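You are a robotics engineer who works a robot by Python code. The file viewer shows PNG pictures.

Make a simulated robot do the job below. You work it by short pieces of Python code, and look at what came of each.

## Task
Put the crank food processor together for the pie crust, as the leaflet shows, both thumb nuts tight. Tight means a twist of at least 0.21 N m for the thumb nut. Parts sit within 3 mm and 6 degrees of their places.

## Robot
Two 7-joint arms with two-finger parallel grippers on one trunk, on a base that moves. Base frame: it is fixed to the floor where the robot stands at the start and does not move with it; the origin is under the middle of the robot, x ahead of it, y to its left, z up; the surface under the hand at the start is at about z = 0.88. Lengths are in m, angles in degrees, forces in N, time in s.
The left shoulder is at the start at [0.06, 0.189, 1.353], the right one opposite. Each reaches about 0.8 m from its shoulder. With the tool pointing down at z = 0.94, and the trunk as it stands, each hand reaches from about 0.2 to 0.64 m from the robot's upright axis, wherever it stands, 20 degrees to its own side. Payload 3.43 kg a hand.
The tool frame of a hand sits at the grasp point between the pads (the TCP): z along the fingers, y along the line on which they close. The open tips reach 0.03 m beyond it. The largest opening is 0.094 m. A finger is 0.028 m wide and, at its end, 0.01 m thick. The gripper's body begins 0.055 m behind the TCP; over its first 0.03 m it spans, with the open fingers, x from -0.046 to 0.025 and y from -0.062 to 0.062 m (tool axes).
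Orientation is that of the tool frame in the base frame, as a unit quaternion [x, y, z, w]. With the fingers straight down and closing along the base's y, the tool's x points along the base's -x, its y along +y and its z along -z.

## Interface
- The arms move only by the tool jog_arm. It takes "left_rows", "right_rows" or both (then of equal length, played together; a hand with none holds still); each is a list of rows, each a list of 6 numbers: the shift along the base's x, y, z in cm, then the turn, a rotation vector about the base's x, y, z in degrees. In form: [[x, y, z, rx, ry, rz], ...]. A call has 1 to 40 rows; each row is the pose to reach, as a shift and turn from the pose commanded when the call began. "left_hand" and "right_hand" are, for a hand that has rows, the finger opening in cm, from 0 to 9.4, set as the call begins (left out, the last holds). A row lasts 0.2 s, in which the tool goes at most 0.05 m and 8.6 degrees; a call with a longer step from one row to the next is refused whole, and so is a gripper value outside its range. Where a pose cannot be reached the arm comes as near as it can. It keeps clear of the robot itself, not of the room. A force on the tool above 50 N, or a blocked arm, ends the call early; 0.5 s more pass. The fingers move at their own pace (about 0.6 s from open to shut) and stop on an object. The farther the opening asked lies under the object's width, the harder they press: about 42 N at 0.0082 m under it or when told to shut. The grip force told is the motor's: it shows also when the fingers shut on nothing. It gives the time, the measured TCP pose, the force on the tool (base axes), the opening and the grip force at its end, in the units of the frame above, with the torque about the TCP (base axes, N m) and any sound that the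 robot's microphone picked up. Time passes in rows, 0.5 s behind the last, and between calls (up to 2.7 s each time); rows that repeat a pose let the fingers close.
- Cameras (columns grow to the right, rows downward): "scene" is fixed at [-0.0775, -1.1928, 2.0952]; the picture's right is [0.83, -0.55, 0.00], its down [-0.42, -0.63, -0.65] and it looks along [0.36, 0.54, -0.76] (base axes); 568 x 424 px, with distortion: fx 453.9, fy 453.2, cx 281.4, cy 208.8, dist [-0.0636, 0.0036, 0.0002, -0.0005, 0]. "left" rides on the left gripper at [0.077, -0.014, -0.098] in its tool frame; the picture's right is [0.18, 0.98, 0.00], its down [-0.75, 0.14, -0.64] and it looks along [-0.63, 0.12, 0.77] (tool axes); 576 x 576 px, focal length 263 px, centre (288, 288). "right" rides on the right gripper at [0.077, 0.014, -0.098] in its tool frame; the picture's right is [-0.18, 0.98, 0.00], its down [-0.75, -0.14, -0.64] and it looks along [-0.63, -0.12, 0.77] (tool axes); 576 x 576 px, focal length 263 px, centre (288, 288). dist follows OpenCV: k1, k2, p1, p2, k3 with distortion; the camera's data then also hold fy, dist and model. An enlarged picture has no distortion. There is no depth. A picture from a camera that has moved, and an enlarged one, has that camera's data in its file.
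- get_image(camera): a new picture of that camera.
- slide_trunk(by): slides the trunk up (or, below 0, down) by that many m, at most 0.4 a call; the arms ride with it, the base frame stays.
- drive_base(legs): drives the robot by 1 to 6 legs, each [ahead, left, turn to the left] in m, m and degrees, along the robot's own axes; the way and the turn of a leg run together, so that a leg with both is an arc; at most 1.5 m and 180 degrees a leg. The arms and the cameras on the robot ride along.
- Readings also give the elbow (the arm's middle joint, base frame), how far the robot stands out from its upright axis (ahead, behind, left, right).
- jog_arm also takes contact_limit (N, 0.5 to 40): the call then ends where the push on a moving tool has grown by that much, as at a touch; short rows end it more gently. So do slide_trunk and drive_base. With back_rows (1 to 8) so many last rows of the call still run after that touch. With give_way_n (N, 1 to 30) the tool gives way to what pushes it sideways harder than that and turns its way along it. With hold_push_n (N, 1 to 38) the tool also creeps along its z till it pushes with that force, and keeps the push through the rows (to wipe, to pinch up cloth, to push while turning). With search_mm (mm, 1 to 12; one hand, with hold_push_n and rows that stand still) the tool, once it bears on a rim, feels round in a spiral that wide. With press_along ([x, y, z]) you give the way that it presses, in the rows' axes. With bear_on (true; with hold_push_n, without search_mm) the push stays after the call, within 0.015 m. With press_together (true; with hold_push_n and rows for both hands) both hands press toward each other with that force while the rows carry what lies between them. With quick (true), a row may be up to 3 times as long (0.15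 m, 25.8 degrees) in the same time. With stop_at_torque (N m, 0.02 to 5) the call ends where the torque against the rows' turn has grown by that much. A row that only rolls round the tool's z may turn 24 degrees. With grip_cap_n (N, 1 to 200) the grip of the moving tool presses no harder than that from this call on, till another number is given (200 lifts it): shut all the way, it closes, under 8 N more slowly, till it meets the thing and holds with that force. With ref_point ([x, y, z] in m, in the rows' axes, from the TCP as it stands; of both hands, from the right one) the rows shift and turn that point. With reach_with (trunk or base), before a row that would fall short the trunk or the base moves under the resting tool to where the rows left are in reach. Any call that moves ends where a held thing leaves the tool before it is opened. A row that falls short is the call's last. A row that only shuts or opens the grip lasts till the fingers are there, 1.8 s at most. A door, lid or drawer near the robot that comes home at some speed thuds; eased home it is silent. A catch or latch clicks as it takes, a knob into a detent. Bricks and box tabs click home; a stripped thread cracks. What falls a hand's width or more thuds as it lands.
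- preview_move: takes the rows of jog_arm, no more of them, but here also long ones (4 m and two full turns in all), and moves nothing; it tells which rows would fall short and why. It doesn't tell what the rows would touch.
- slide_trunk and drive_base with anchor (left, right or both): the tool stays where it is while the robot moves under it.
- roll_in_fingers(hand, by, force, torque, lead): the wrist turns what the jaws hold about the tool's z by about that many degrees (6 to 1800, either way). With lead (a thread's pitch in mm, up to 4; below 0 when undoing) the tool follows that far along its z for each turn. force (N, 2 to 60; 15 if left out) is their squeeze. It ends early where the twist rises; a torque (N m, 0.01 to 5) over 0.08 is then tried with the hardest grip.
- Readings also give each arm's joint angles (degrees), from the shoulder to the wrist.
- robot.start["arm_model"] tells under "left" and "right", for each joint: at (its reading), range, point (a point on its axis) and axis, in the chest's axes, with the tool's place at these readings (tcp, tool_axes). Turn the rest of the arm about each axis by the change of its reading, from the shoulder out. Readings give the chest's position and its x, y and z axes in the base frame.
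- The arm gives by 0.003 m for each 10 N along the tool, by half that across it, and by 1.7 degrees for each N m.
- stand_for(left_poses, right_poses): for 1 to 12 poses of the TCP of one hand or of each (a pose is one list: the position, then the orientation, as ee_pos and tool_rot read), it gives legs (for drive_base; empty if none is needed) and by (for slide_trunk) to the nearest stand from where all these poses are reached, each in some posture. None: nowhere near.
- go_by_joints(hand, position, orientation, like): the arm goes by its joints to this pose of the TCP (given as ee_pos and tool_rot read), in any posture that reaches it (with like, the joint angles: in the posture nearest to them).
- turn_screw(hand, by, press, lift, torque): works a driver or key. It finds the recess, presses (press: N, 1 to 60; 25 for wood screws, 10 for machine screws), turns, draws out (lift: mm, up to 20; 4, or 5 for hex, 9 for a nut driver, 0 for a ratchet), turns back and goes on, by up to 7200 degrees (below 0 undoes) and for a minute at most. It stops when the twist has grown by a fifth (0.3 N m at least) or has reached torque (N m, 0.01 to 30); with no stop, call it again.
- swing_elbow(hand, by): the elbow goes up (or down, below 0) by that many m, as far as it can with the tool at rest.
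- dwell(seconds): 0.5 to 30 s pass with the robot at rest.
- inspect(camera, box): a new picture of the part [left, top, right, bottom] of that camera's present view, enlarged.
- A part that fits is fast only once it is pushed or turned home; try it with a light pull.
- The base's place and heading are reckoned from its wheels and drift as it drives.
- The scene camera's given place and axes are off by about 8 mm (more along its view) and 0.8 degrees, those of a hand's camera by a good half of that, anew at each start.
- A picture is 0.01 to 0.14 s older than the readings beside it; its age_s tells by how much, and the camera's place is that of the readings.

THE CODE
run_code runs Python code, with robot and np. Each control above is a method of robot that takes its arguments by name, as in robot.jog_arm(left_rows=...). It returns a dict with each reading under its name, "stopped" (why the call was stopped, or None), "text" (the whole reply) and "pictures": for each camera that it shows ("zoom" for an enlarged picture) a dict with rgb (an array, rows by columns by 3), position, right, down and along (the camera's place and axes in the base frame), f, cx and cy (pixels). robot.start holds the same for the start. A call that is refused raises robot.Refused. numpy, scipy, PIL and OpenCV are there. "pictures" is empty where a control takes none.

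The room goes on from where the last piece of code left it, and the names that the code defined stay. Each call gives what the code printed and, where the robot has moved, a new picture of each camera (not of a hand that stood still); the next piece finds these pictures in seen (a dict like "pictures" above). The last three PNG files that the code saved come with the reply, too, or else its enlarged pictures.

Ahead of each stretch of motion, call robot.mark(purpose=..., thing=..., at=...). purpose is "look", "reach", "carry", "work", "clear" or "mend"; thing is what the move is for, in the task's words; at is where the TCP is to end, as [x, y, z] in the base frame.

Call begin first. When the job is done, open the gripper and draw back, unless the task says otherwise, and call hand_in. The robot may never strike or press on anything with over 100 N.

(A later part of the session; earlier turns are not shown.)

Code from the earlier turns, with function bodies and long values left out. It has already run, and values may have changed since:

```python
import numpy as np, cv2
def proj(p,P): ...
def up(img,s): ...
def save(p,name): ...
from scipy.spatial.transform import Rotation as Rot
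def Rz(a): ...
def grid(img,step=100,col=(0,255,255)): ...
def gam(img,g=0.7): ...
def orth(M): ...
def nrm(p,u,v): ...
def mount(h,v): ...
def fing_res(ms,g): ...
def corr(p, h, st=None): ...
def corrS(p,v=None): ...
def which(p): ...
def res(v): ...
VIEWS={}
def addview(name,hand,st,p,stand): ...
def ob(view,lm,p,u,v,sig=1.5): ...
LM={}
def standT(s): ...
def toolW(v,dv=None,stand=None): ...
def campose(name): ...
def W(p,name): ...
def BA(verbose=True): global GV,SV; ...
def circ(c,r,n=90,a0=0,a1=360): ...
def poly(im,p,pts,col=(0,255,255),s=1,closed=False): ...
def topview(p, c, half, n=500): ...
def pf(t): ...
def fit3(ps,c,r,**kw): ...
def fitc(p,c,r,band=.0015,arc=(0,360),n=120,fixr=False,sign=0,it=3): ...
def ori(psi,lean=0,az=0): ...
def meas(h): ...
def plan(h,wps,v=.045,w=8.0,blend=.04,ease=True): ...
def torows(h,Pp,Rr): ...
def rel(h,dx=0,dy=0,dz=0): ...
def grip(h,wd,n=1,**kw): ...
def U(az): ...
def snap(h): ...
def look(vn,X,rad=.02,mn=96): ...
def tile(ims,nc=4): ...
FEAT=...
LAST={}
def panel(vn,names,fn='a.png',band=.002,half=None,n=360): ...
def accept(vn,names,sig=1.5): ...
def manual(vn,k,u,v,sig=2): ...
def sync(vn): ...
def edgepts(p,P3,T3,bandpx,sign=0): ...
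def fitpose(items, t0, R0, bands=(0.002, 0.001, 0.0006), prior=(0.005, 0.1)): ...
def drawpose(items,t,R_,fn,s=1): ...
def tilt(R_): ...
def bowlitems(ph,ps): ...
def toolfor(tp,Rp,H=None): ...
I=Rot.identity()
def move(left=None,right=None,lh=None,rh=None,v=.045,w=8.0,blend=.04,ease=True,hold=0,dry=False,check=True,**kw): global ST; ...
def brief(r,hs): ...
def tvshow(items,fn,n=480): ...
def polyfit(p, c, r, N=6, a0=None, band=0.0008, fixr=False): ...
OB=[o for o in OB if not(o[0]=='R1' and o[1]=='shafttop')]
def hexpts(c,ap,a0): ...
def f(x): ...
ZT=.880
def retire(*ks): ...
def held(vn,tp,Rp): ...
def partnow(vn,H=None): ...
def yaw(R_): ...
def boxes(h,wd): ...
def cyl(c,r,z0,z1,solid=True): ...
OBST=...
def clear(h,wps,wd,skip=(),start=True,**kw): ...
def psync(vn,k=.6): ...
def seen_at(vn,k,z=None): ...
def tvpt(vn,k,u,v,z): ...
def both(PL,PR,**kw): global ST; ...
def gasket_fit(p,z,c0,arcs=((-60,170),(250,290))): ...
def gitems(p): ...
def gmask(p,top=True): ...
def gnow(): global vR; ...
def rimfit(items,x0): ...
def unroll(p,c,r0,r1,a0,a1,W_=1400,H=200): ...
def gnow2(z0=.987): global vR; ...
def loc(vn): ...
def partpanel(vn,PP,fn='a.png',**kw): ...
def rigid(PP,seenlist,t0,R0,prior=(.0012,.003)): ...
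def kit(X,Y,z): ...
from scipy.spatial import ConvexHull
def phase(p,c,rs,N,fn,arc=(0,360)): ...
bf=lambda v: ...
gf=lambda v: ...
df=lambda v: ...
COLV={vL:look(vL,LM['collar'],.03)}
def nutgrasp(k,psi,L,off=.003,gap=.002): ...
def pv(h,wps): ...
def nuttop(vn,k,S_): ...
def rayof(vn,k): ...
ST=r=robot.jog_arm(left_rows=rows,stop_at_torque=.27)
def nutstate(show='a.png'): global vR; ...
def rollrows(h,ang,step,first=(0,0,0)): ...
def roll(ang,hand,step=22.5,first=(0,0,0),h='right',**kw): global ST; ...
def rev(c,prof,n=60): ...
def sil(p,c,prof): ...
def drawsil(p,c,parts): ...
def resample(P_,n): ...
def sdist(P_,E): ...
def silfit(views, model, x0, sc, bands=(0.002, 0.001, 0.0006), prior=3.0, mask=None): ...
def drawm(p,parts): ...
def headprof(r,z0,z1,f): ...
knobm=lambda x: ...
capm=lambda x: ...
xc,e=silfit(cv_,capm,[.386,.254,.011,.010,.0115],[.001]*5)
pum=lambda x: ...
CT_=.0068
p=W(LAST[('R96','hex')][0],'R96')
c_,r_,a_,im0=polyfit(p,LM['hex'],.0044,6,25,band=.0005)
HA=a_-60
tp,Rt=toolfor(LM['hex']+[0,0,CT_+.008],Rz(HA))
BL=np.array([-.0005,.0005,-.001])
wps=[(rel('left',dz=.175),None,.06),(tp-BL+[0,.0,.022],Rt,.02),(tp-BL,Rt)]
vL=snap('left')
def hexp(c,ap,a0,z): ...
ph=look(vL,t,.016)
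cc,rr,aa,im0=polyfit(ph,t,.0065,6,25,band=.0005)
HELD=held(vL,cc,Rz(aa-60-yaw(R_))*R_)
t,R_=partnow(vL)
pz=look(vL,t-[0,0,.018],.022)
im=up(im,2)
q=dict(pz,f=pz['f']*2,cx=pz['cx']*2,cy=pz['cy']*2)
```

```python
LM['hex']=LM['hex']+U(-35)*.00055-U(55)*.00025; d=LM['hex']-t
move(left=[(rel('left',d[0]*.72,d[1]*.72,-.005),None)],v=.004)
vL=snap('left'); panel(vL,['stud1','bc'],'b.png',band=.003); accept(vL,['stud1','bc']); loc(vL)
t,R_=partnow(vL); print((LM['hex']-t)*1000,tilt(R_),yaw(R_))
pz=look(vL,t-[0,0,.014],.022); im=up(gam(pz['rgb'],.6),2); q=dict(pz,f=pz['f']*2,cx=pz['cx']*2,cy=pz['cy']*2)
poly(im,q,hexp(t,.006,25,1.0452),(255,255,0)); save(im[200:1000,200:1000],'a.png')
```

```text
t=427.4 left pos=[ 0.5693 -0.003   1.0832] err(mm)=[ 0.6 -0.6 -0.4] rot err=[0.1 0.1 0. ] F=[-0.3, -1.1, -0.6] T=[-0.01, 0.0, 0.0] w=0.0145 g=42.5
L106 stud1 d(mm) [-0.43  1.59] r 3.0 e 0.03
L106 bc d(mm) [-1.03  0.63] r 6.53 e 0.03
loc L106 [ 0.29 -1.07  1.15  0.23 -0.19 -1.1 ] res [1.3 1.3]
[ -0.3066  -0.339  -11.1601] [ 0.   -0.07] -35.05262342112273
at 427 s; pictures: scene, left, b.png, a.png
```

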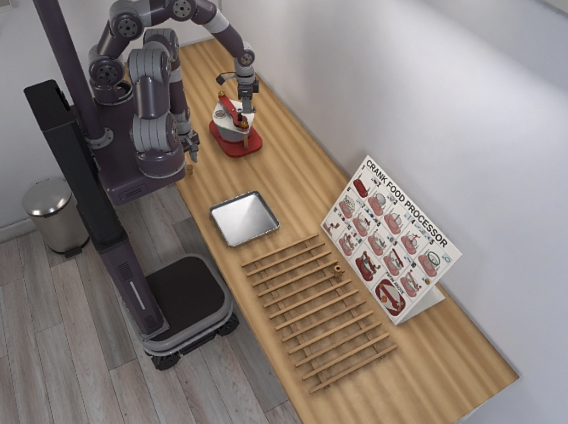

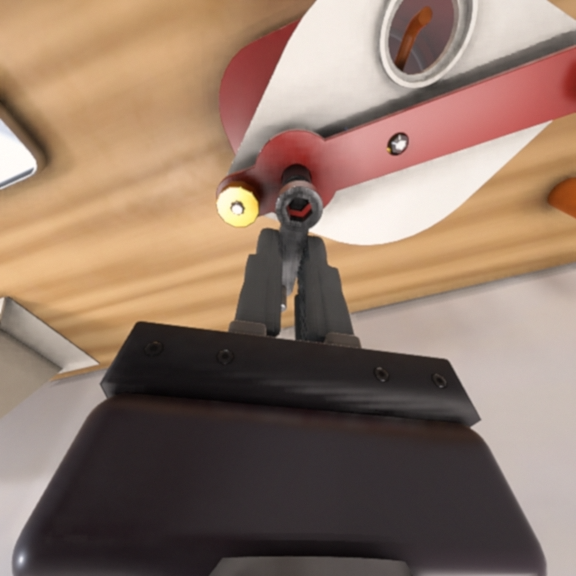

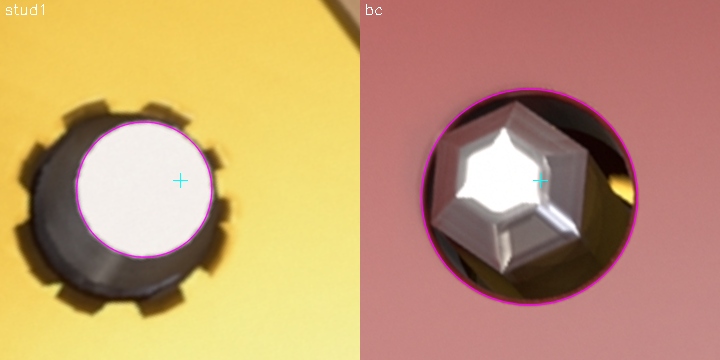

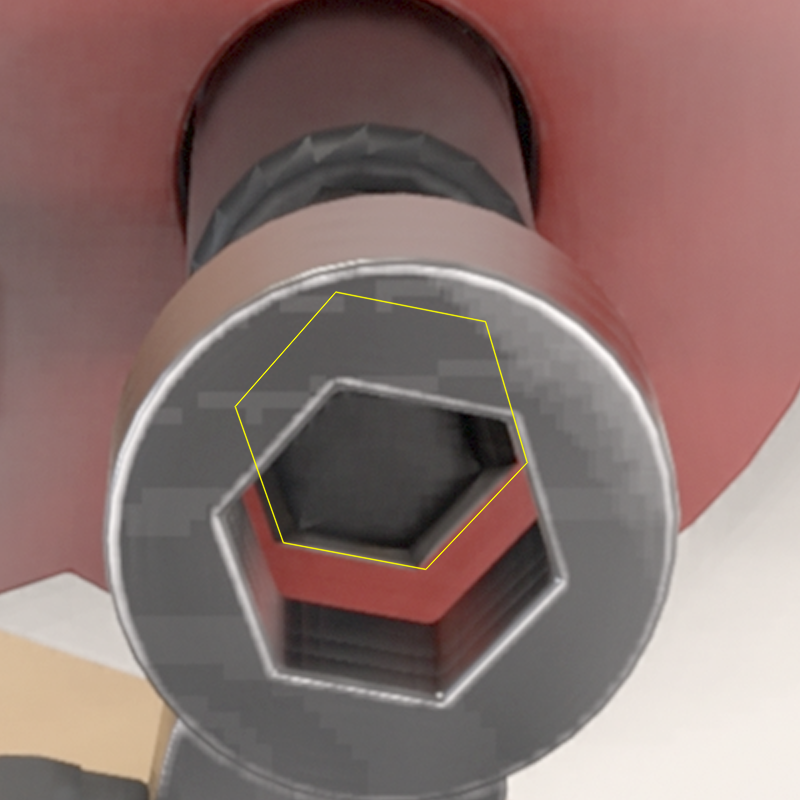

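```python
move(left=[(rel('left',-.0001,-.0002,-.0225),None)],v=.003,contact_limit=5,ease=False)
vL=snap('left'); panel(vL,['stud1','bc'],'b.png',band=.003); accept(vL,['stud1','bc']); loc(vL)
t,R_=partnow(vL); print(t,(LM['hex']-t)*1000,tilt(R_),yaw(R_))
save(np.hstack([gam(look(vL,t,.022)['rgb']),cv2.resize(look('S',t,.03)['rgb'],(768,576))]),'a.png')
```

```text
t=429.7 left pos=[ 0.5674 -0.0036  1.0653] err(mm)=[-1.2 -1.1  0. ] rot err=[0.1 0.1 0. ] F=[0.1, -0.2, 0.1] T=[0.01, 0.02, 0.0] w=0.0145 g=41.5
  stopped in row 8 (left hand): the force on the tool changed by as much as was asked; the commanded pose now lies on the row's line, as far along as the tool got
L107 stud1 d(mm) [-1.39  1.43] r 3.0 e 0.02
L107 bc d(mm) [-1.97  0.54] r 6.53 e 0.03
loc L107 [ 1.19 -0.97  1.09  0.32 -0.29 -1.2 ] res [0.9 1.4]
[0.5454 0.0125 1.0402] [-0.0069 -0.1986  6.4574] [-0.   -0.08] -35.07458779518248
at 430 s; pictures: scene, left, b.png, a.png
```

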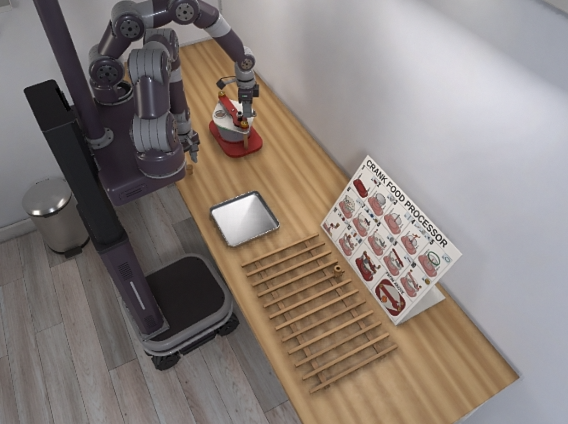

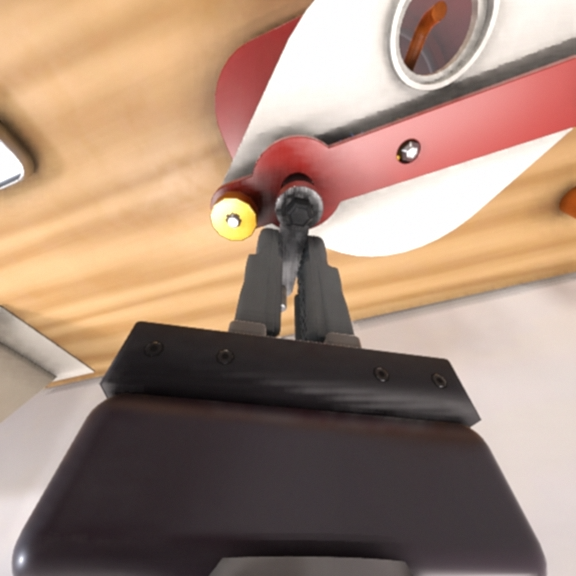

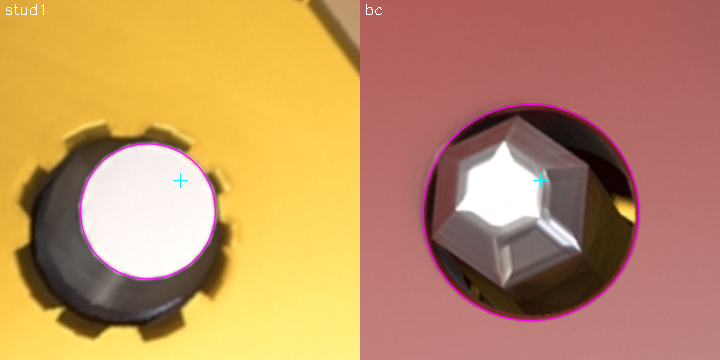

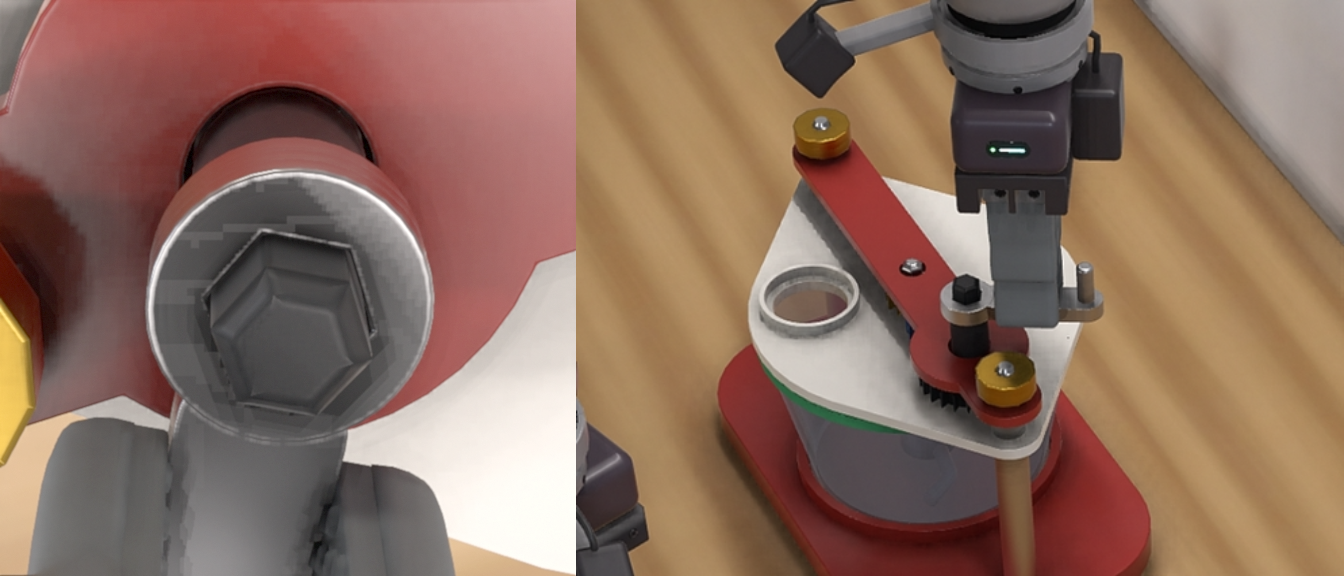

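```python
t105=np.array([.5459,.0099,1.0621]); g=look('L105',t105-[0,0,.018],.022); q=dict(g,f=g['f']*2,cx=g['cx']*2,cy=g['cy']*2)
print(np.round(proj(q,hexp(LM['hex'],.006,25,1.0452))))
for z in (1.029,1.030,1.031,1.032,1.033): print(z,np.round(proj(q,hexp(LM['hex'],.006,25,z))[[1,2]]).tolist())
pz=look(vL,t,.016); im=up(gam(pz['rgb'],.6),2); q=dict(pz,f=pz['f']*2,cx=pz['cx']*2,cy=pz['cy']*2)
poly(im,q,hexp(LM['hex'],.0045,25,1.0467),(0,255,255)); poly(im,q,hexp(LM['hex'],.0065,25,1.0385),(255,255,0)); poly(im,q,circ([*LM['hex'][:2],1.0315],.0123),(0,255,0))
ps=look('S',t-[0,0,.005],.005)
save(im,'a.png'); save(up(gam(ps['rgb'],.7)[110:310,180:400],4),'b.png')
```

```text
[[763. 622.]
 [723. 481.]
 [576. 452.]
 [476. 566.]
 [523. 702.]
 [663. 729.]
 [763. 622.]]
1.029 [[702.0, 370.0], [567.0, 342.0]]
1.03 [[704.0, 376.0], [567.0, 349.0]]
1.031 [[705.0, 383.0], [568.0, 355.0]]
1.032 [[706.0, 389.0], [568.0, 361.0]]
1.033 [[707.0, 396.0], [569.0, 368.0]]
at 430 s; pictures: a.png, b.png
```

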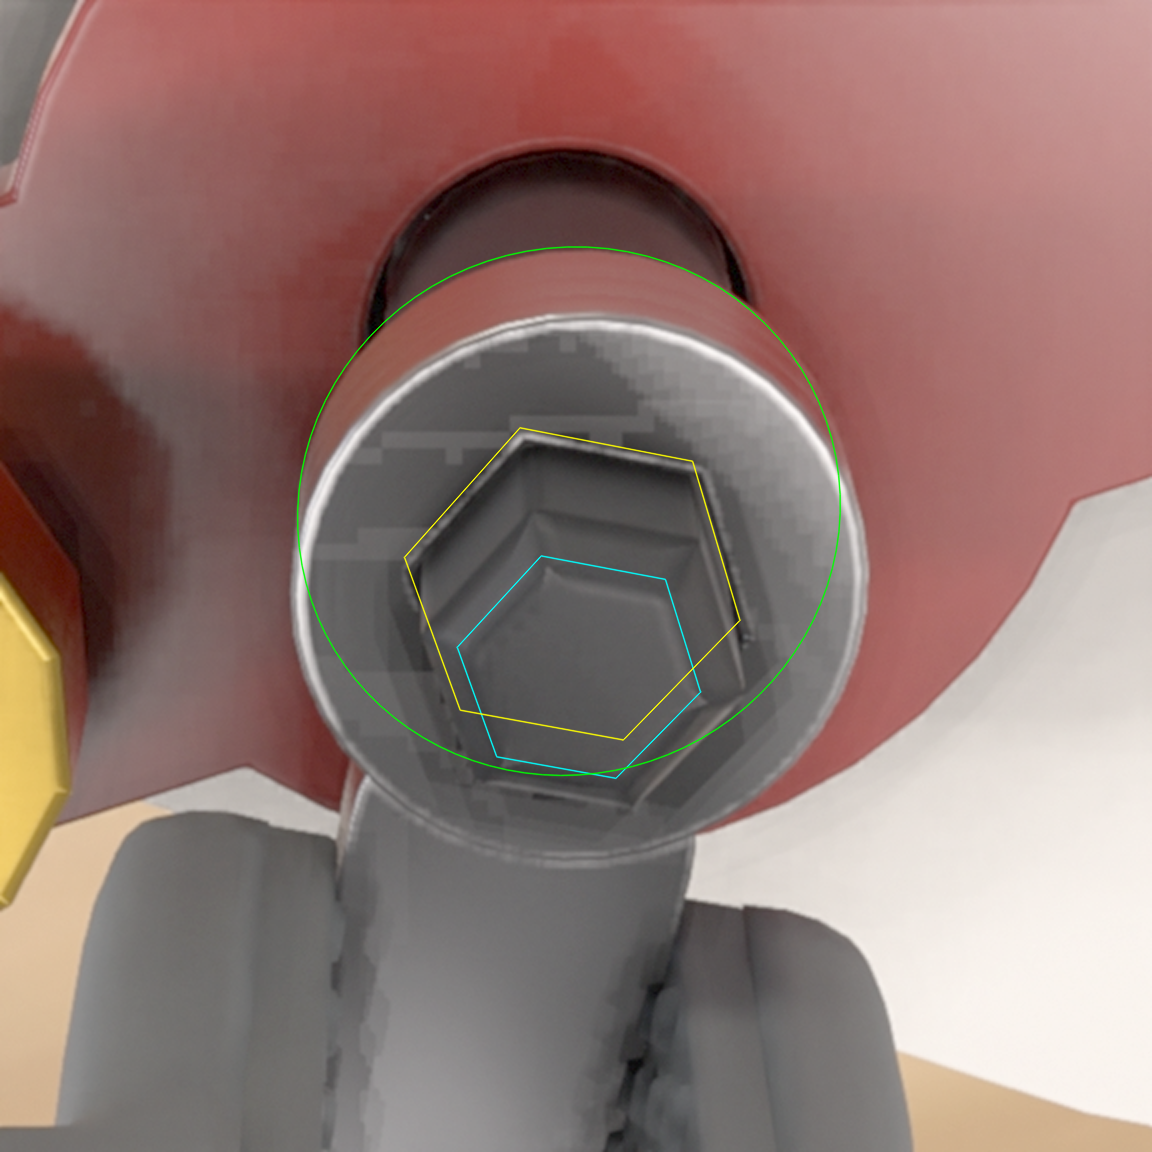

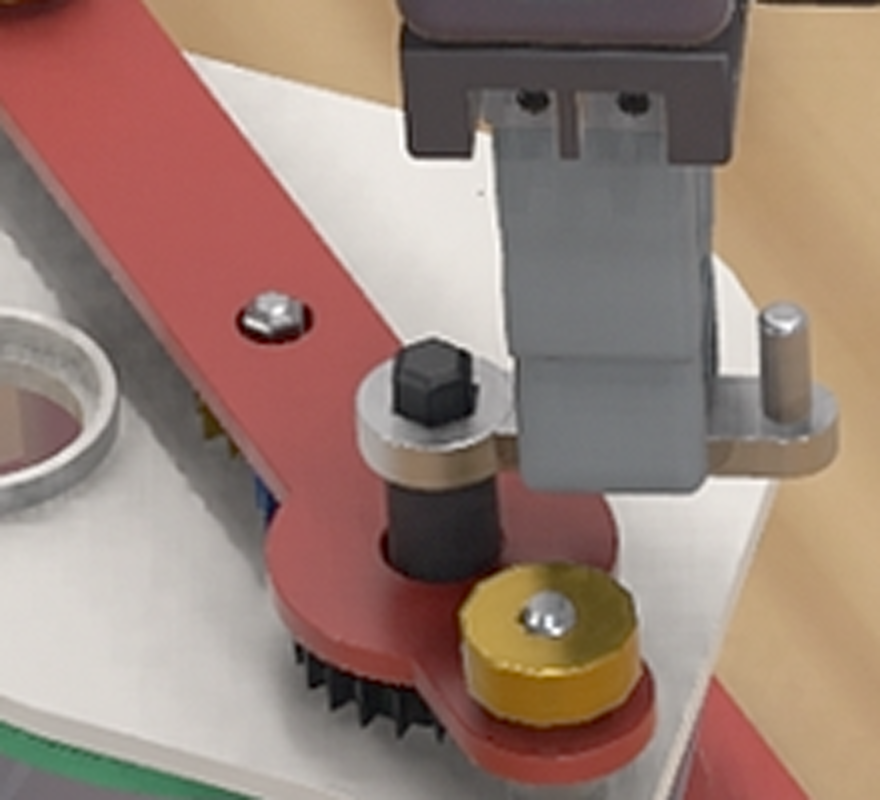

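```python
OBST['crank']=np.vstack([cyl(LM['hex'],.0123,1.031,1.0385)]+[cyl(LM['hex']+U(-35)*s,.008,1.031,1.0385) for s in np.arange(.01,.056,.005)]+[cyl(LM['hex']+U(-35)*.055,.004,1.0385,1.056)])
GP=np.array([xc[0],xc[1],ZT+.0022+.03]); RP=ori(-35)
wL=[(rel('left',dz=.04),None,.02),(GP+[.02,-.02,.17],RP,.07),(GP+[0,0,.025],RP)]
clear('left',wL+[(GP,RP)],.032,skip=('bowl',)); move(left=wL+[(GP,RP)],dry=True)
robot.mark(purpose='clear',thing='crank arm',at=[float(x) for x in rel('left',dz=.04)])
grip('left',3.2)
robot.mark(purpose='reach',thing='red cap',at=[float(x) for x in GP])
move(left=wL)
vL=snap('left'); save(VIEWS[vL]['pic'],'h.png')
pc=look(vL,[xc[0],xc[1],ZT+.006],.014); x_,e=silfit([pc],lambda x:capm([*x,*xc[2:]]),xc[:2],[.001]*2,bands=(.003,.0015,.0006)); print(x_,e)
panel(vL,['tube'],'b.png',band=.004)
save(np.hstack([up(gam(pc['rgb'],.6),1.5),cv2.resize(gam(look('S',LM['hex'],.005)['rgb'])[100:330,180:420],(900,864))]),'a.png')
```

```text
clearance {'post1': (16, 'f2', 0.0), 'biggear': (14, 'f2', 0.0), 'bridge': (33, 'f1', 0.0), 'nutB': (18, 'f2', 0.0), 'crank': (8, 'f2', 0.0), 'tube': (34, 'body', 0.98)}
12 rows every row is in reach
t=430.3 left pos=[ 0.5675 -0.0035  1.0653] err(mm)=[-1.1 -1.   0. ] rot err=[0.1 0.1 0. ] F=[0.8, 0.3, 0.1] T=[0.01, -0.03, -0.02] w=0.032 g=0.1
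t=433.0 left pos=[0.3867 0.254  0.9365] err(mm)=[ 0.8 -0.2 -0.7] rot err=[-0.3 -0.   0. ] F=[-1.0, 1.4, -0.1] T=[0.03, 0.01, 0.0] w=0.032 g=0.2
[0.3859 0.2554] 0.092155505616331
L108 tube d(mm) [0.62 1.51] r 20.84 e 0.06
at 433 s; pictures: scene, left, h.png, b.png, a.png
```

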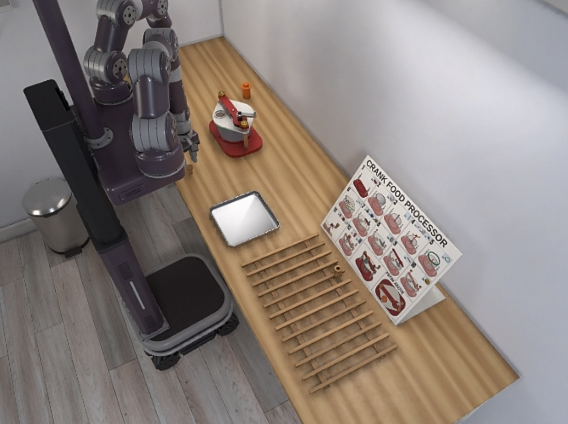

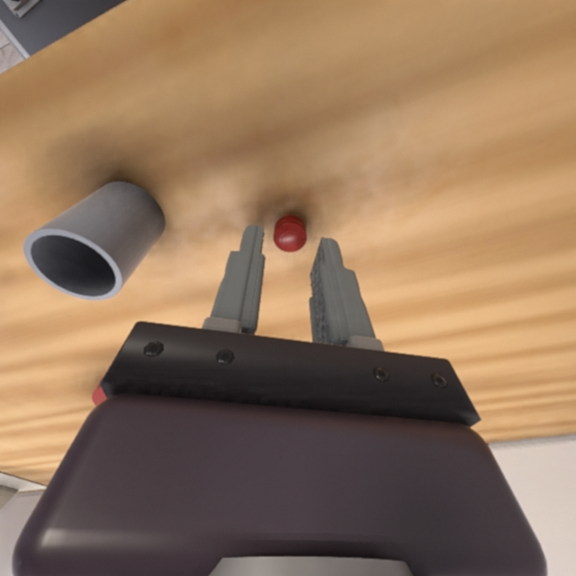

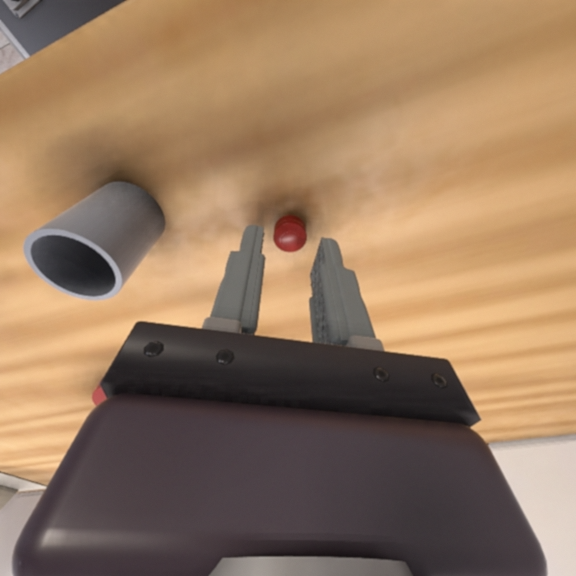

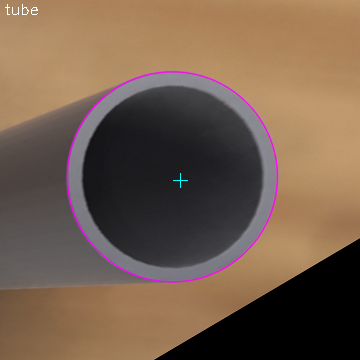

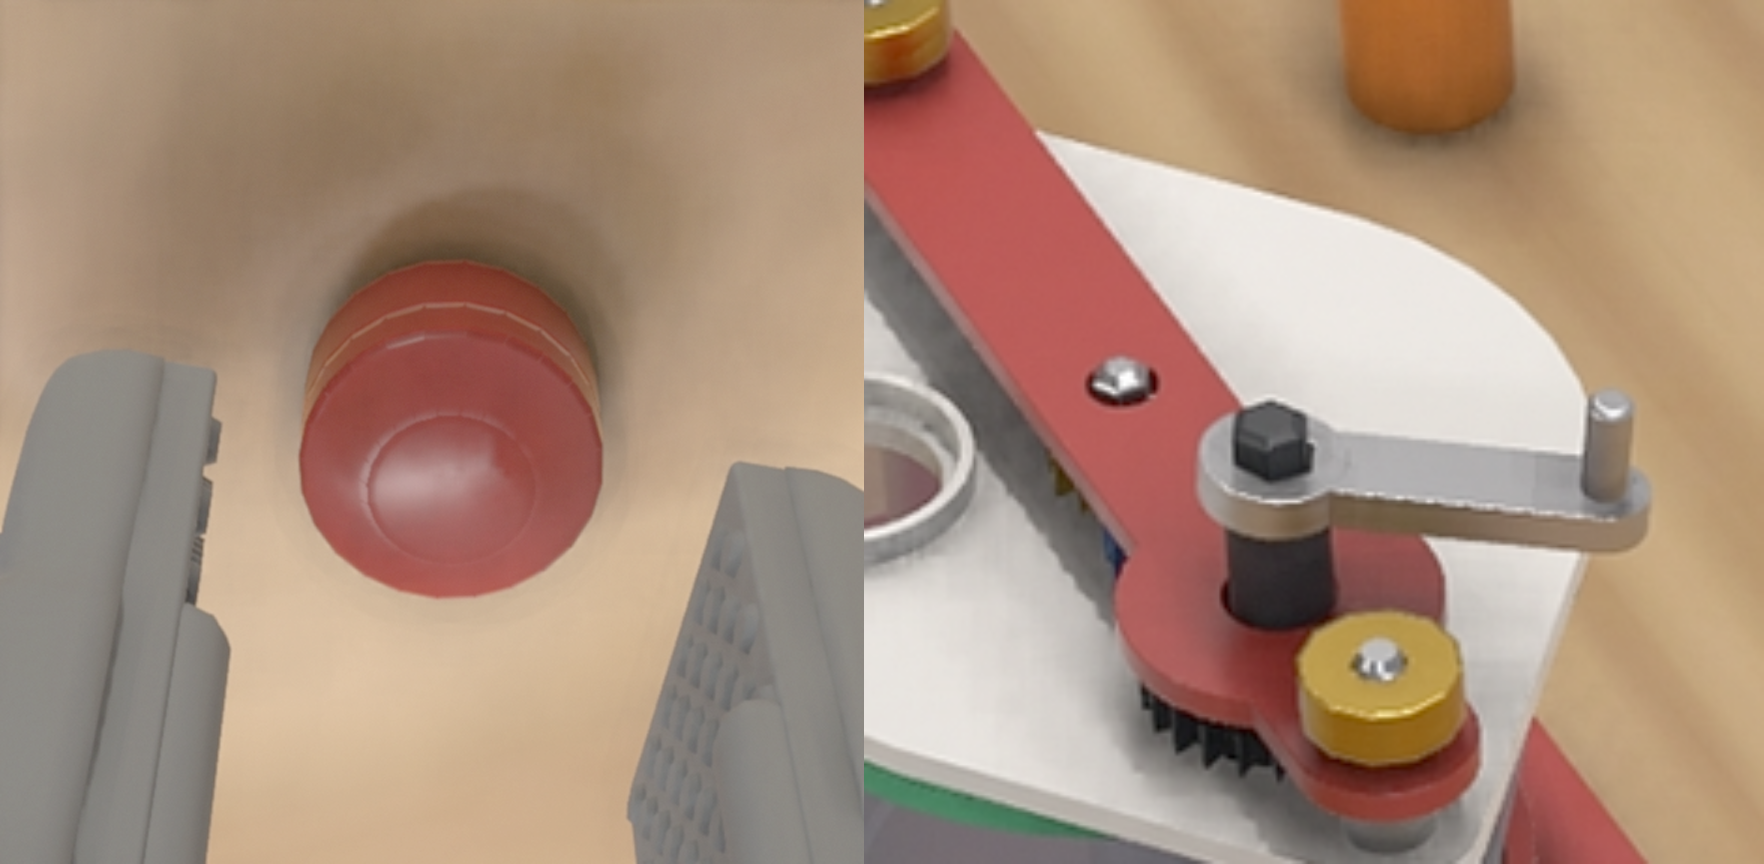

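```python
tt,Rm=toolW(VIEWS[vL]); d=np.array([*x_,GP[2]])-tt; print(d)
move(left=[(rel('left',d[0]*.7,d[1]*.7,d[2]+.0003),None)],v=.012,contact_limit=6)
grip('left',0,2)
vL=snap('left'); pc=look(vL,[xc[0],xc[1],ZT+.006],.014)
def fingermask(vn,views,wd):
    tt,Rm=toolW(VIEWS[vn]); R_=Rot.from_matrix(Rm); H=[]
    for p in views:
        hs=[]
        for n,lo,hi in boxes(VIEWS[vn]['hand'],wd)[:4]:
            lo=np.array(lo)-.0008; hi=np.array(hi)+.0008
            uv=proj(p,tt+R_.apply(np.array([[a,b,c] for a in (lo[0],hi[0]) for b in (lo[1],hi[1]) for c in (lo[2],hi[2])]))); hs.append(uv[ConvexHull(uv).vertices])
        H.append(hs)
    return lambda vi,X:np.all([sdist(h,X)>0 for h in H[vi]],0)
x_,e=silfit([pc],lambda x:capm([*x,*xc[2:]]),x_,[.001]*2,bands=(.002,.001,.0005),mask=fingermask(vL,[pc],ST['left_width'])); print(x_,e)
HELD=held(vL,np.array([*x_,ZT]),I); print(HELD[0]); save(drawm(pc,capm([*x_,*xc[2:]])),'a.png')
```

```text
[-0.0003  0.001  -0.0238]
t=434.5 left pos=[0.3857 0.2549 0.9128] err(mm)=[ 0.  -0.1 -0.9] rot err=[-0.1 -0.1  0. ] F=[0.5, -0.4, 0.2] T=[-0.02, 0.03, 0.01] w=0.032 g=0.1
t=435.3 left pos=[0.3855 0.2532 0.9132] err(mm)=[-0.2 -1.8 -0.5] rot err=[-0.3 -0.   0. ] F=[0.0, 0.6, 0.0] T=[-0.01, -0.02, 0.0] w=0.0206 g=41.7
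[0.3846 0.254 ] 0.1356732657868632
[ 0.0008 -0.0002  0.0333]
at 435 s; pictures: scene, left, a.png
```

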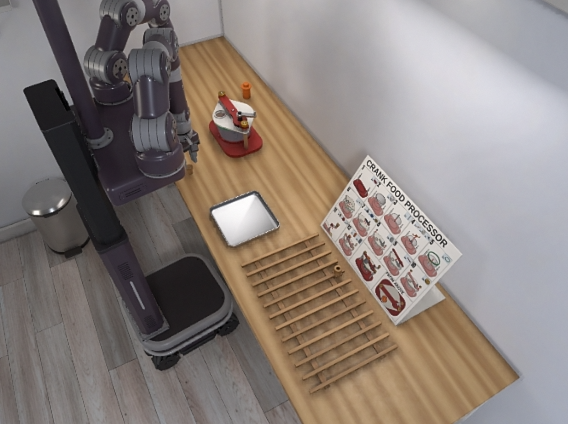

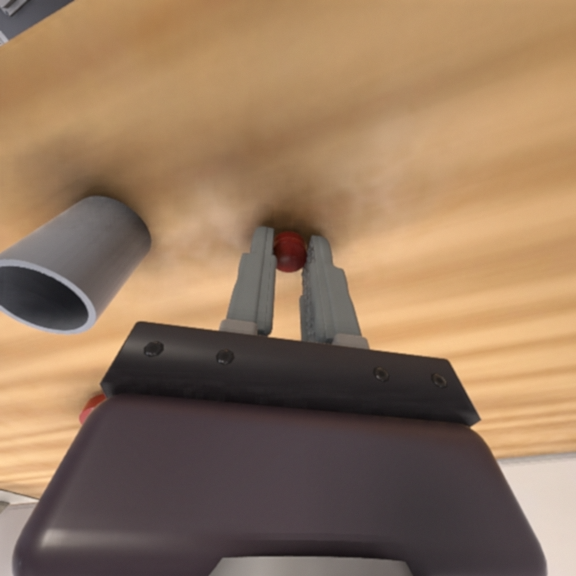

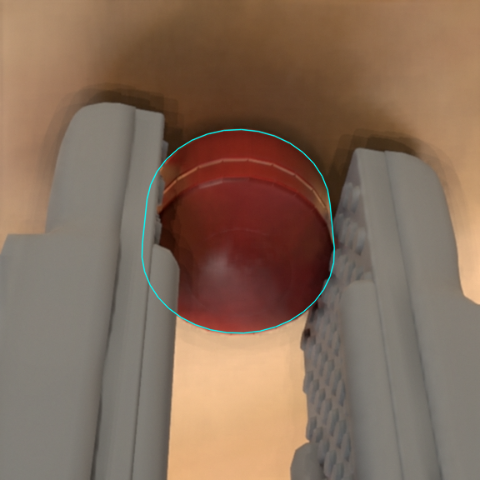

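```python
tp,Rt=toolfor(LM['hex']+[0,0,.034],I); print(tp,tilt(Rt))
robot.mark(purpose='carry',thing='red cap',at=[float(tp[0]),float(tp[1]),float(tp[2]-.04)])
BL=np.array([0,-.0015,-.001]); wps=[(rel('left',dz=.185),None,.07),(tp-BL+[0,0,.014],Rt,.02),(tp-BL,Rt)]
clear('left',wps,.021); move(left=wps)
vL=snap('left'); save(VIEWS[vL]['pic'],'h.png')
LM['cpin']=LM['hex']+U(-35)*.055; LM['cpin'][2]=1.054; FEAT['cpin']=.0028; FEAT['hex']=.0045
panel(vL,['hex','stud1','bc','cpin','collar'],'a.png',band=.003); accept(vL,['stud1','bc']); loc(vL)
ph=look(vL,LM['hex'],.012); c_,r_,a_,im0=polyfit(ph,LM['hex'],.0044,6,25,band=.001); print(c_,c_-LM['hex'],r_,a_); save(gam(im0,.6),'b.png')
```

```text
[0.546  0.0121 1.114 ] [ 0.03 -0.23]
clearance {}
t=438.1 left pos=[0.5465 0.0148 1.115 ] err(mm)=[ 0.4  1.2 -0. ] rot err=[-0. -0. -0.] F=[0.1, -0.6, 0.5] T=[0.03, 0.0, 0.0] w=0.0206 g=42.2
L110 hex d(mm) [1.4  0.13] r 4.88 e 0.09
L110 stud1 d(mm) [0.23 1.35] r 3.02 e 0.0
L110 bc d(mm) [-0.35  0.28] r 6.46 e 0.03
L110 cpin d(mm) [0.45 2.94] r 2.67 e 0.04
L110 collar d(mm) [-0.54 -2.41] r 23.79 e 0.2
loc L110 [-0.38 -0.62  1.12  0.12 -0.   -0.75] res [1.7 1.2]
[0.5456 0.0114 1.0467] [ 0.0003 -0.0009  0.    ] 0.0046338749117671085 25.844735506055848
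at 438 s; pictures: scene, left, h.png, a.png, b.png
```

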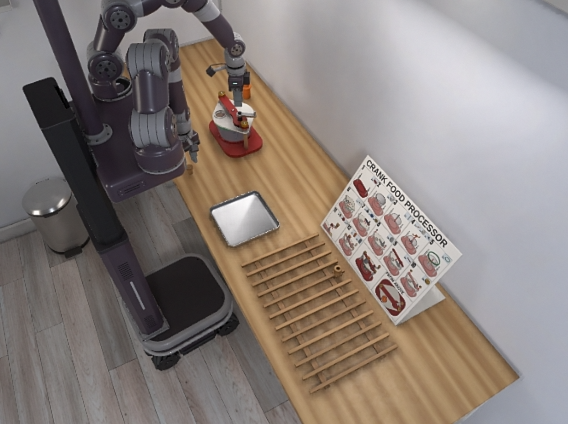

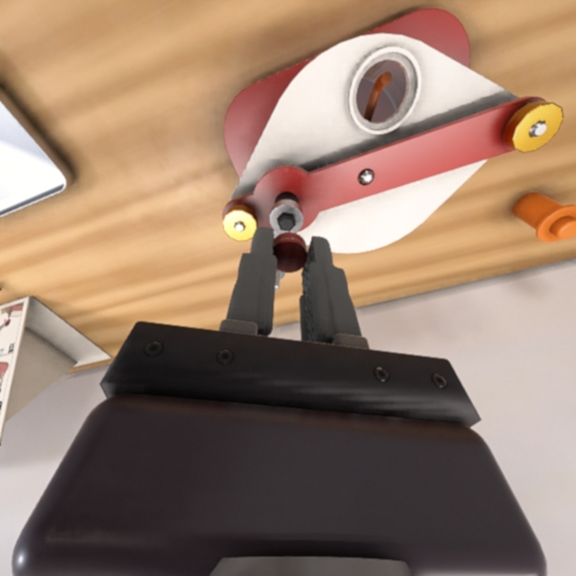

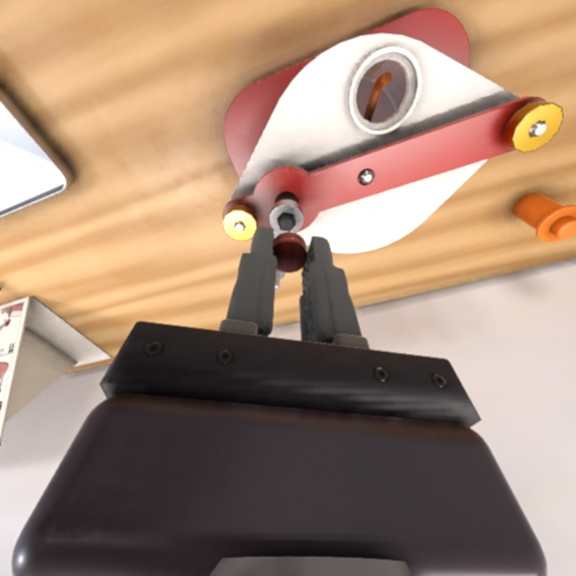

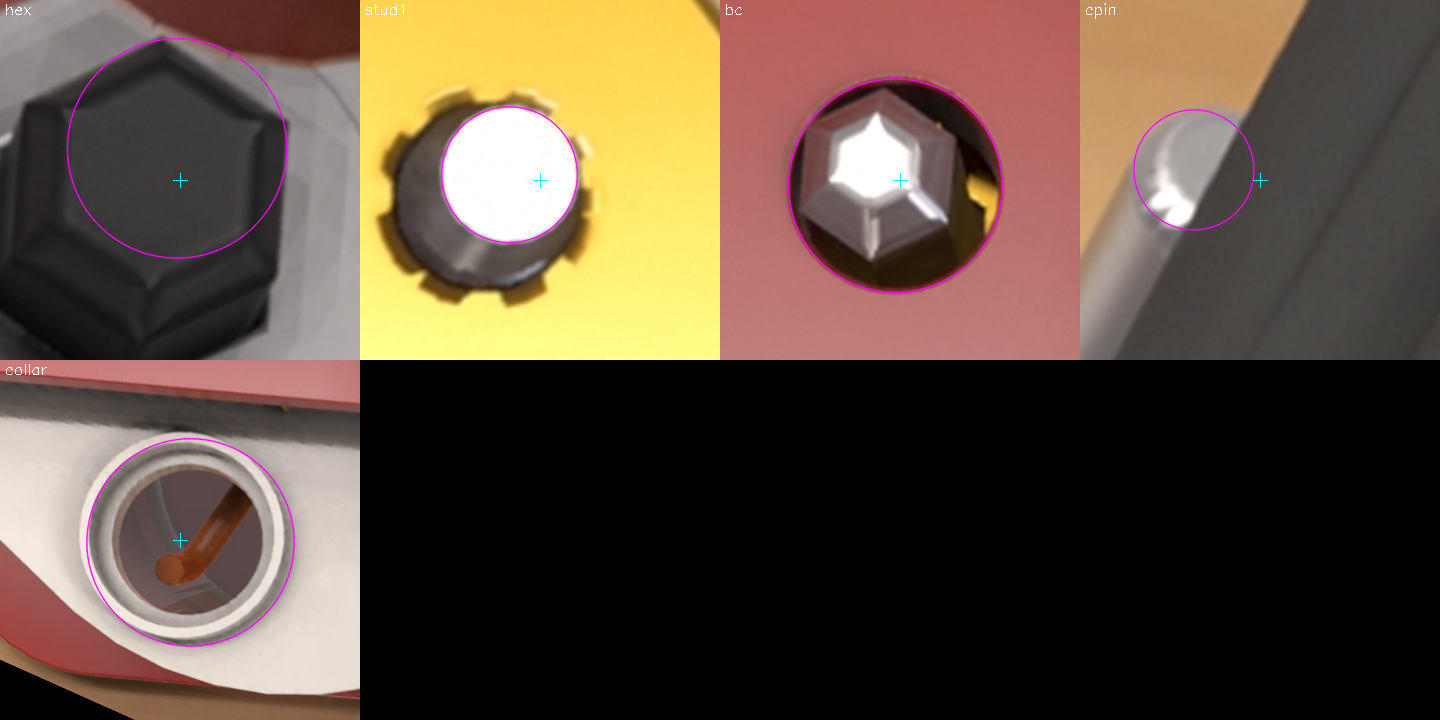

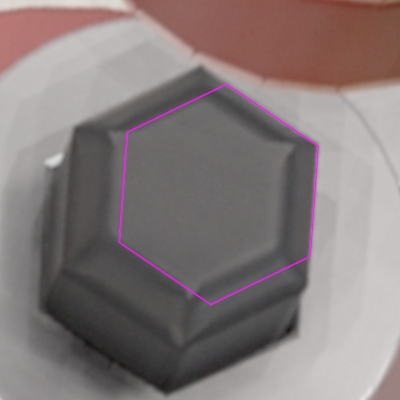

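```python
OB[:]=[o for o in OB if not(o[0]==vL)]
panel(vL,['stud2'],'b.png',band=.003); accept(vL,['stud1','stud2']); loc(vL)
retire('bc'); LM['bc']=seen_at(vL,'bc'); print('bc',LM['bc'])
LM['hex']=tvpt(vL,'hex',156,175,1.0467); print('hex',LM['hex'])
COLV[vL]=look(vL,LM['collar'],.03)
t,R_=partnow(vL); d=LM['hex']-t; print(d,tilt(R_))
pc=look(vL,t+[0,0,.006],.014); x_,e=silfit([pc],lambda x:[capm([*x,*xc[2:]])[0]+[0,0,t[2]-ZT]],t[:2],[.001]*2,bands=(.001,.0005),mask=fingermask(vL,[pc],ST['left_width'])); print(x_-t[:2],e)
cz=1.000; c0=np.array([*LM['collar'][:2],cz]); ims=[]
for k in (vL,'L84','L105','R76'):
    p=W(COLV[k],k); tv=topview(p,c0,.03,480); poly(tv['rgb'],tv,circ(c0,.0243),(255,0,255)); poly(tv['rgb'],tv,circ(c0,.0213),(255,0,255)); ims.append(tv['rgb'])
save(tile(ims),'a.png')
```

```text
L110 stud2 d(mm) [0.17 0.56] r 3.0 e 0.0
loc L110 [-0.38 -0.94  0.71  0.08  0.1  -0.54] res [0.7 0.4]
bc [0.5505 0.076  1.0112]
hex [0.5455 0.0122 1.0467]
[ 0.001  -0.0021 -0.035 ] [0.02 0.02]
[ 0.0002 -0.0001] 0.046421077272000316
at 438 s; pictures: b.png, a.png
```

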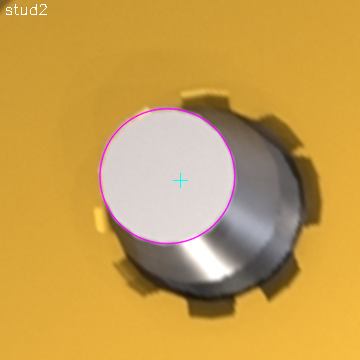

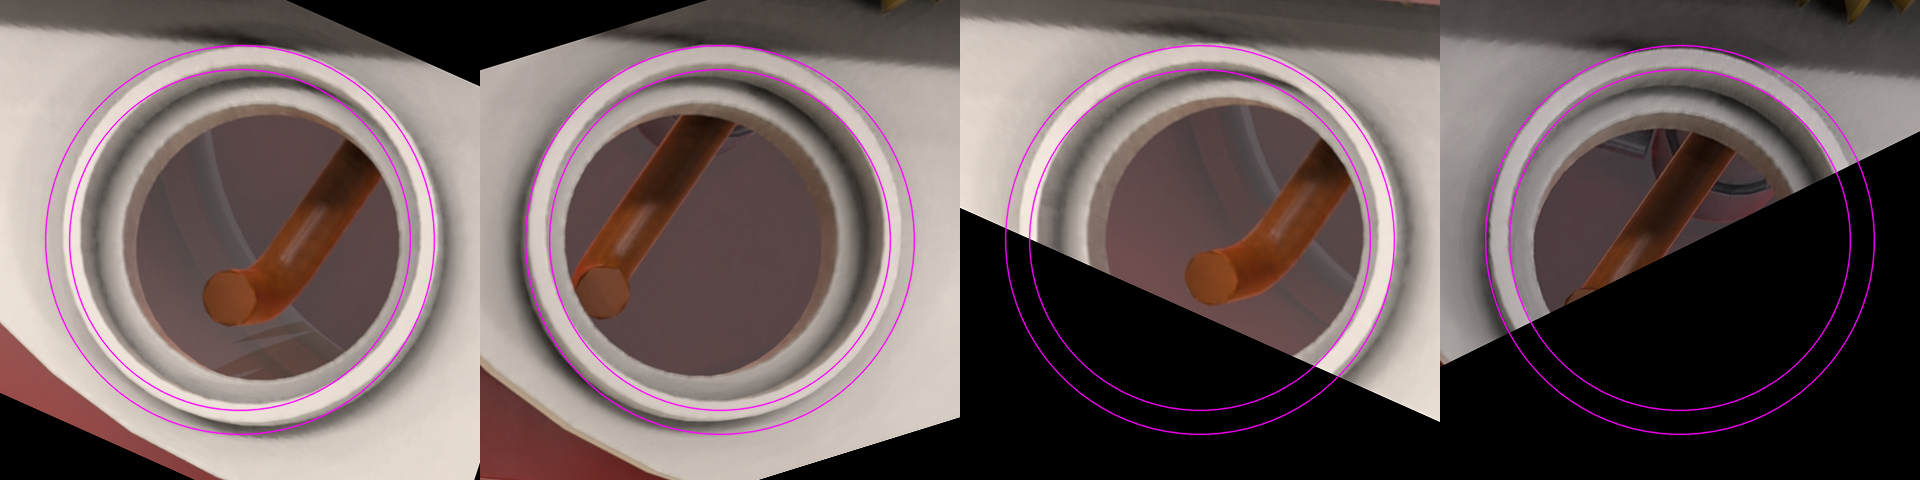

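```python
HELD=held(vL,np.array([*x_,t[2]]),R_); t,R_=partnow(vL); d=LM['hex']-t
move(left=[(rel('left',d[0]*.7,d[1]*.7,d[2]+.004),None)],v=.01)
vL=snap('left'); panel(vL,['stud1','bc','stud2'],'b.png',band=.003); accept(vL,['stud1','bc']); loc(vL)
t,R_=partnow(vL); print((LM['hex']-t)*1000,tilt(R_))
save(np.hstack([gam(look(vL,t,.022)['rgb']),cv2.resize(look('S',t,.03)['rgb'],(768,576))]),'a.png')
```

```text
t=439.7 left pos=[0.5469 0.0105 1.0845] err(mm)=[ 0.4 -1.7  0.4] rot err=[-0. -0. -0.] F=[0.1, -0.7, -0.2] T=[0.03, -0.02, 0.01] w=0.0206 g=41.8
L111 stud1 d(mm) [-0.6   1.85] r 2.99 e 0.03
L111 bc d(mm) [-0.82  1.21] r 6.46 e 0.03
L111 stud2 d(mm) [ 0.34 -2.78] r 2.74 e 0.09
loc L111 [ 0.31 -1.37  0.79 -0.09 -0.14 -0.39] res [0.6 0.5]
[-0.991   1.669  -4.3026] [-0.05  0.03]
at 440 s; pictures: scene, left, b.png, a.png
```

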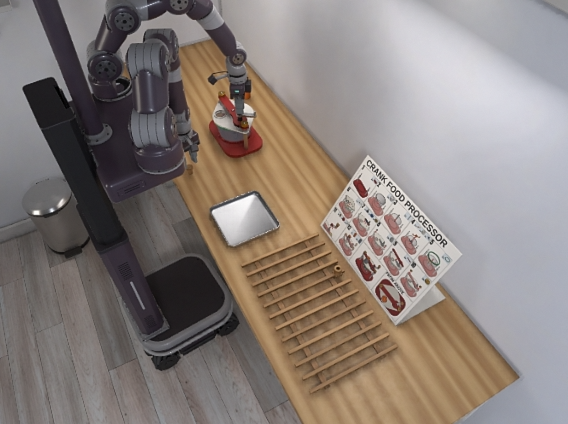

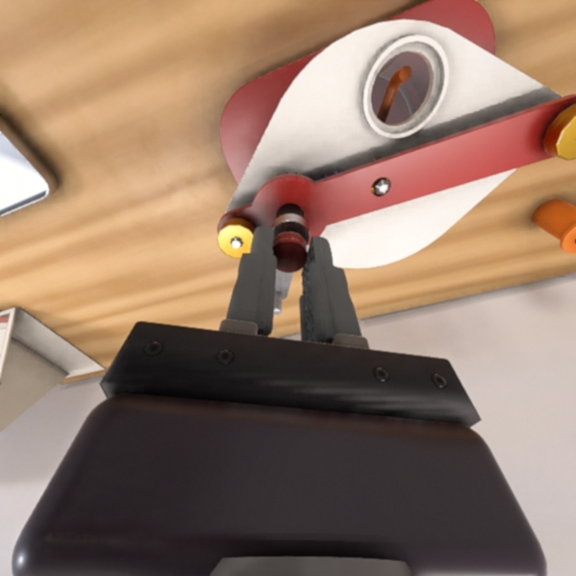

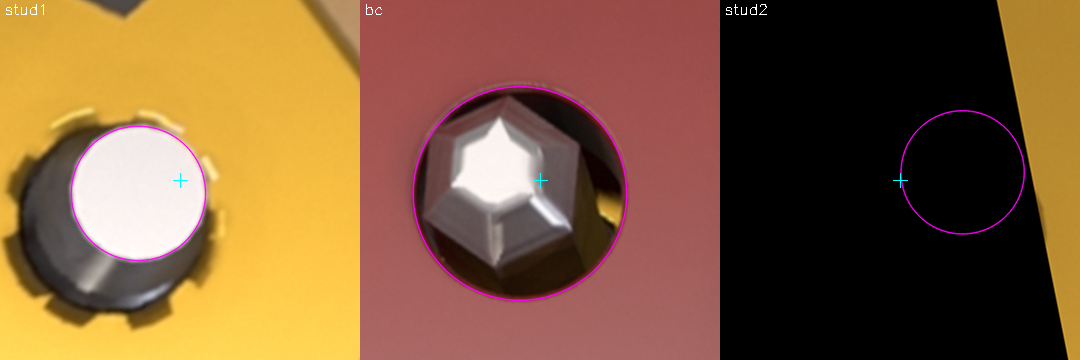

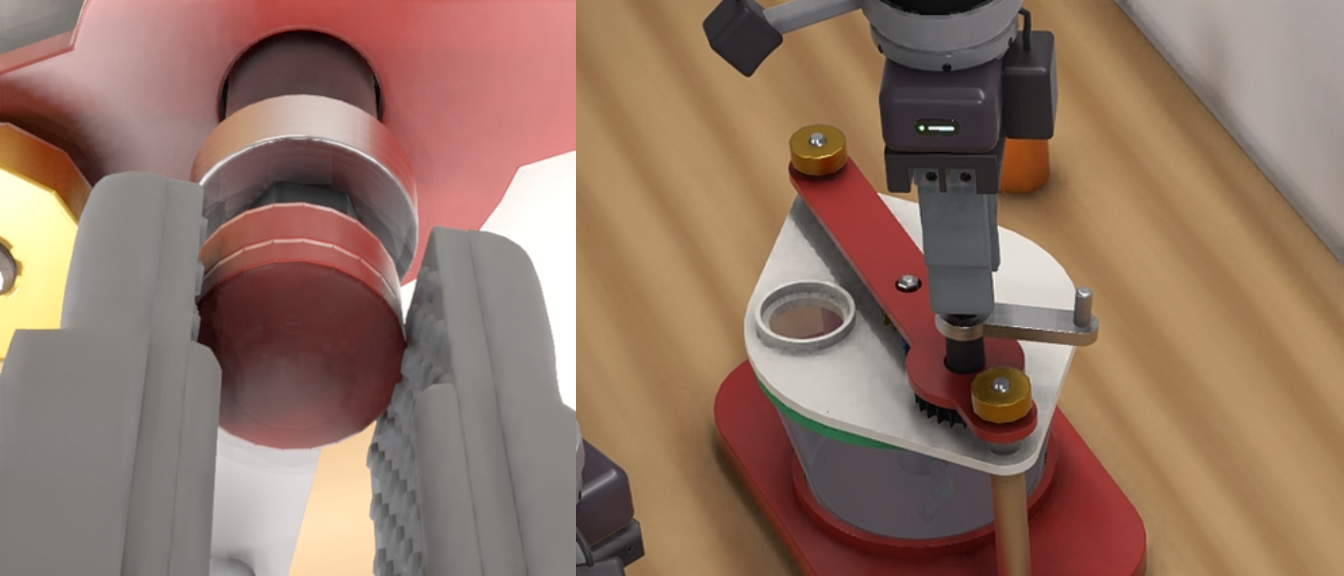

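```python
move(left=[(rel('left',-.0005,.0009,-.002),None)],v=.003)
vL=snap('left'); panel(vL,['stud1','bc'],'b.png',band=.003); accept(vL,['stud1','bc']); loc(vL)
t,R_=partnow(vL); print((LM['hex']-t)*1000,tilt(R_))
```

```text
t=440.1 left pos=[0.5465 0.0119 1.0831] err(mm)=[ 0.5 -1.2  1. ] rot err=[-0. -0. -0.] F=[-0.6, 0.9, 0.3] T=[0.01, 0.04, 0.0] w=0.0206 g=42.4
L112 stud1 d(mm) [-0.02  0.94] r 3.0 e 0.03
L112 bc d(mm) [-0.14  0.82] r 6.48 e 0.03
loc L112 [ 0.   -0.83  0.16 -0.11 -0.04 -0.23] res [0.3 0.3]
[-0.4953  1.2343 -2.8275] [0.03 0.03]
at 440 s; pictures: scene, b.png
```

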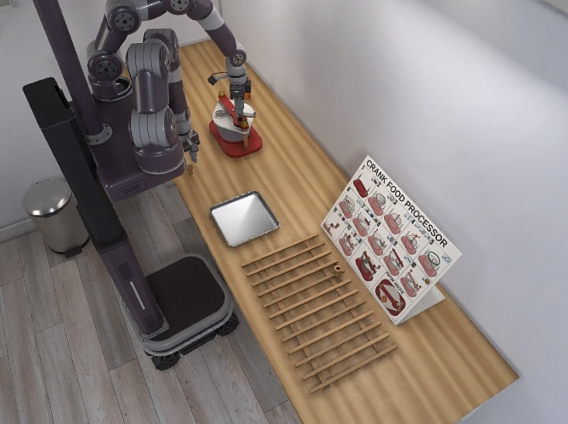

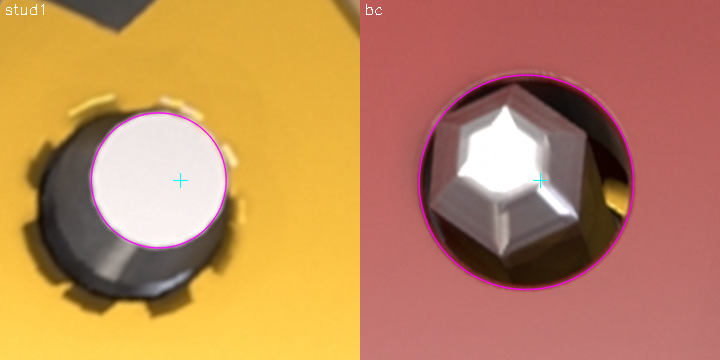

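```python
move(left=[(rel('left',-.0004,.0009,-.0008),None,.0003),(rel('left',-.0004,.0009,-.011),None)],v=.0013,contact_limit=4,ease=False)
vL=snap('left'); panel(vL,['stud1','bc'],'b.png',band=.003); accept(vL,['stud1','bc']); loc(vL)
t,R_=partnow(vL); print((LM['hex']-t)*1000,tilt(R_))
save(np.hstack([gam(look(vL,t,.022)['rgb']),cv2.resize(look('S',t,.03)['rgb'],(768,576))]),'a.png')
```

```text
t=442.5 left pos=[0.5452 0.0129 1.0745] err(mm)=[-0.5 -1.1  0. ] rot err=[-0. -0. -0.] F=[0.6, -0.8, -0.1] T=[0.01, -0.02, -0.03] w=0.0206 g=41.8
  stopped in row 9 (left hand): the force on the tool changed by as much as was asked; the commanded pose now lies on the row's line, as far along as the tool got
L113 stud1 d(mm) [-1.03  1.73] r 2.98 e 0.02
L113 bc d(mm) [-1.19  1.25] r 6.44 e 0.03
loc L113 [ 0.74 -1.34  0.65 -0.11 -0.19 -0.32] res [0.3 0.5]
[-0.2682  0.1485  5.6947] [-0.02 -0.01]
at 442 s; pictures: scene, left, b.png, a.png
```

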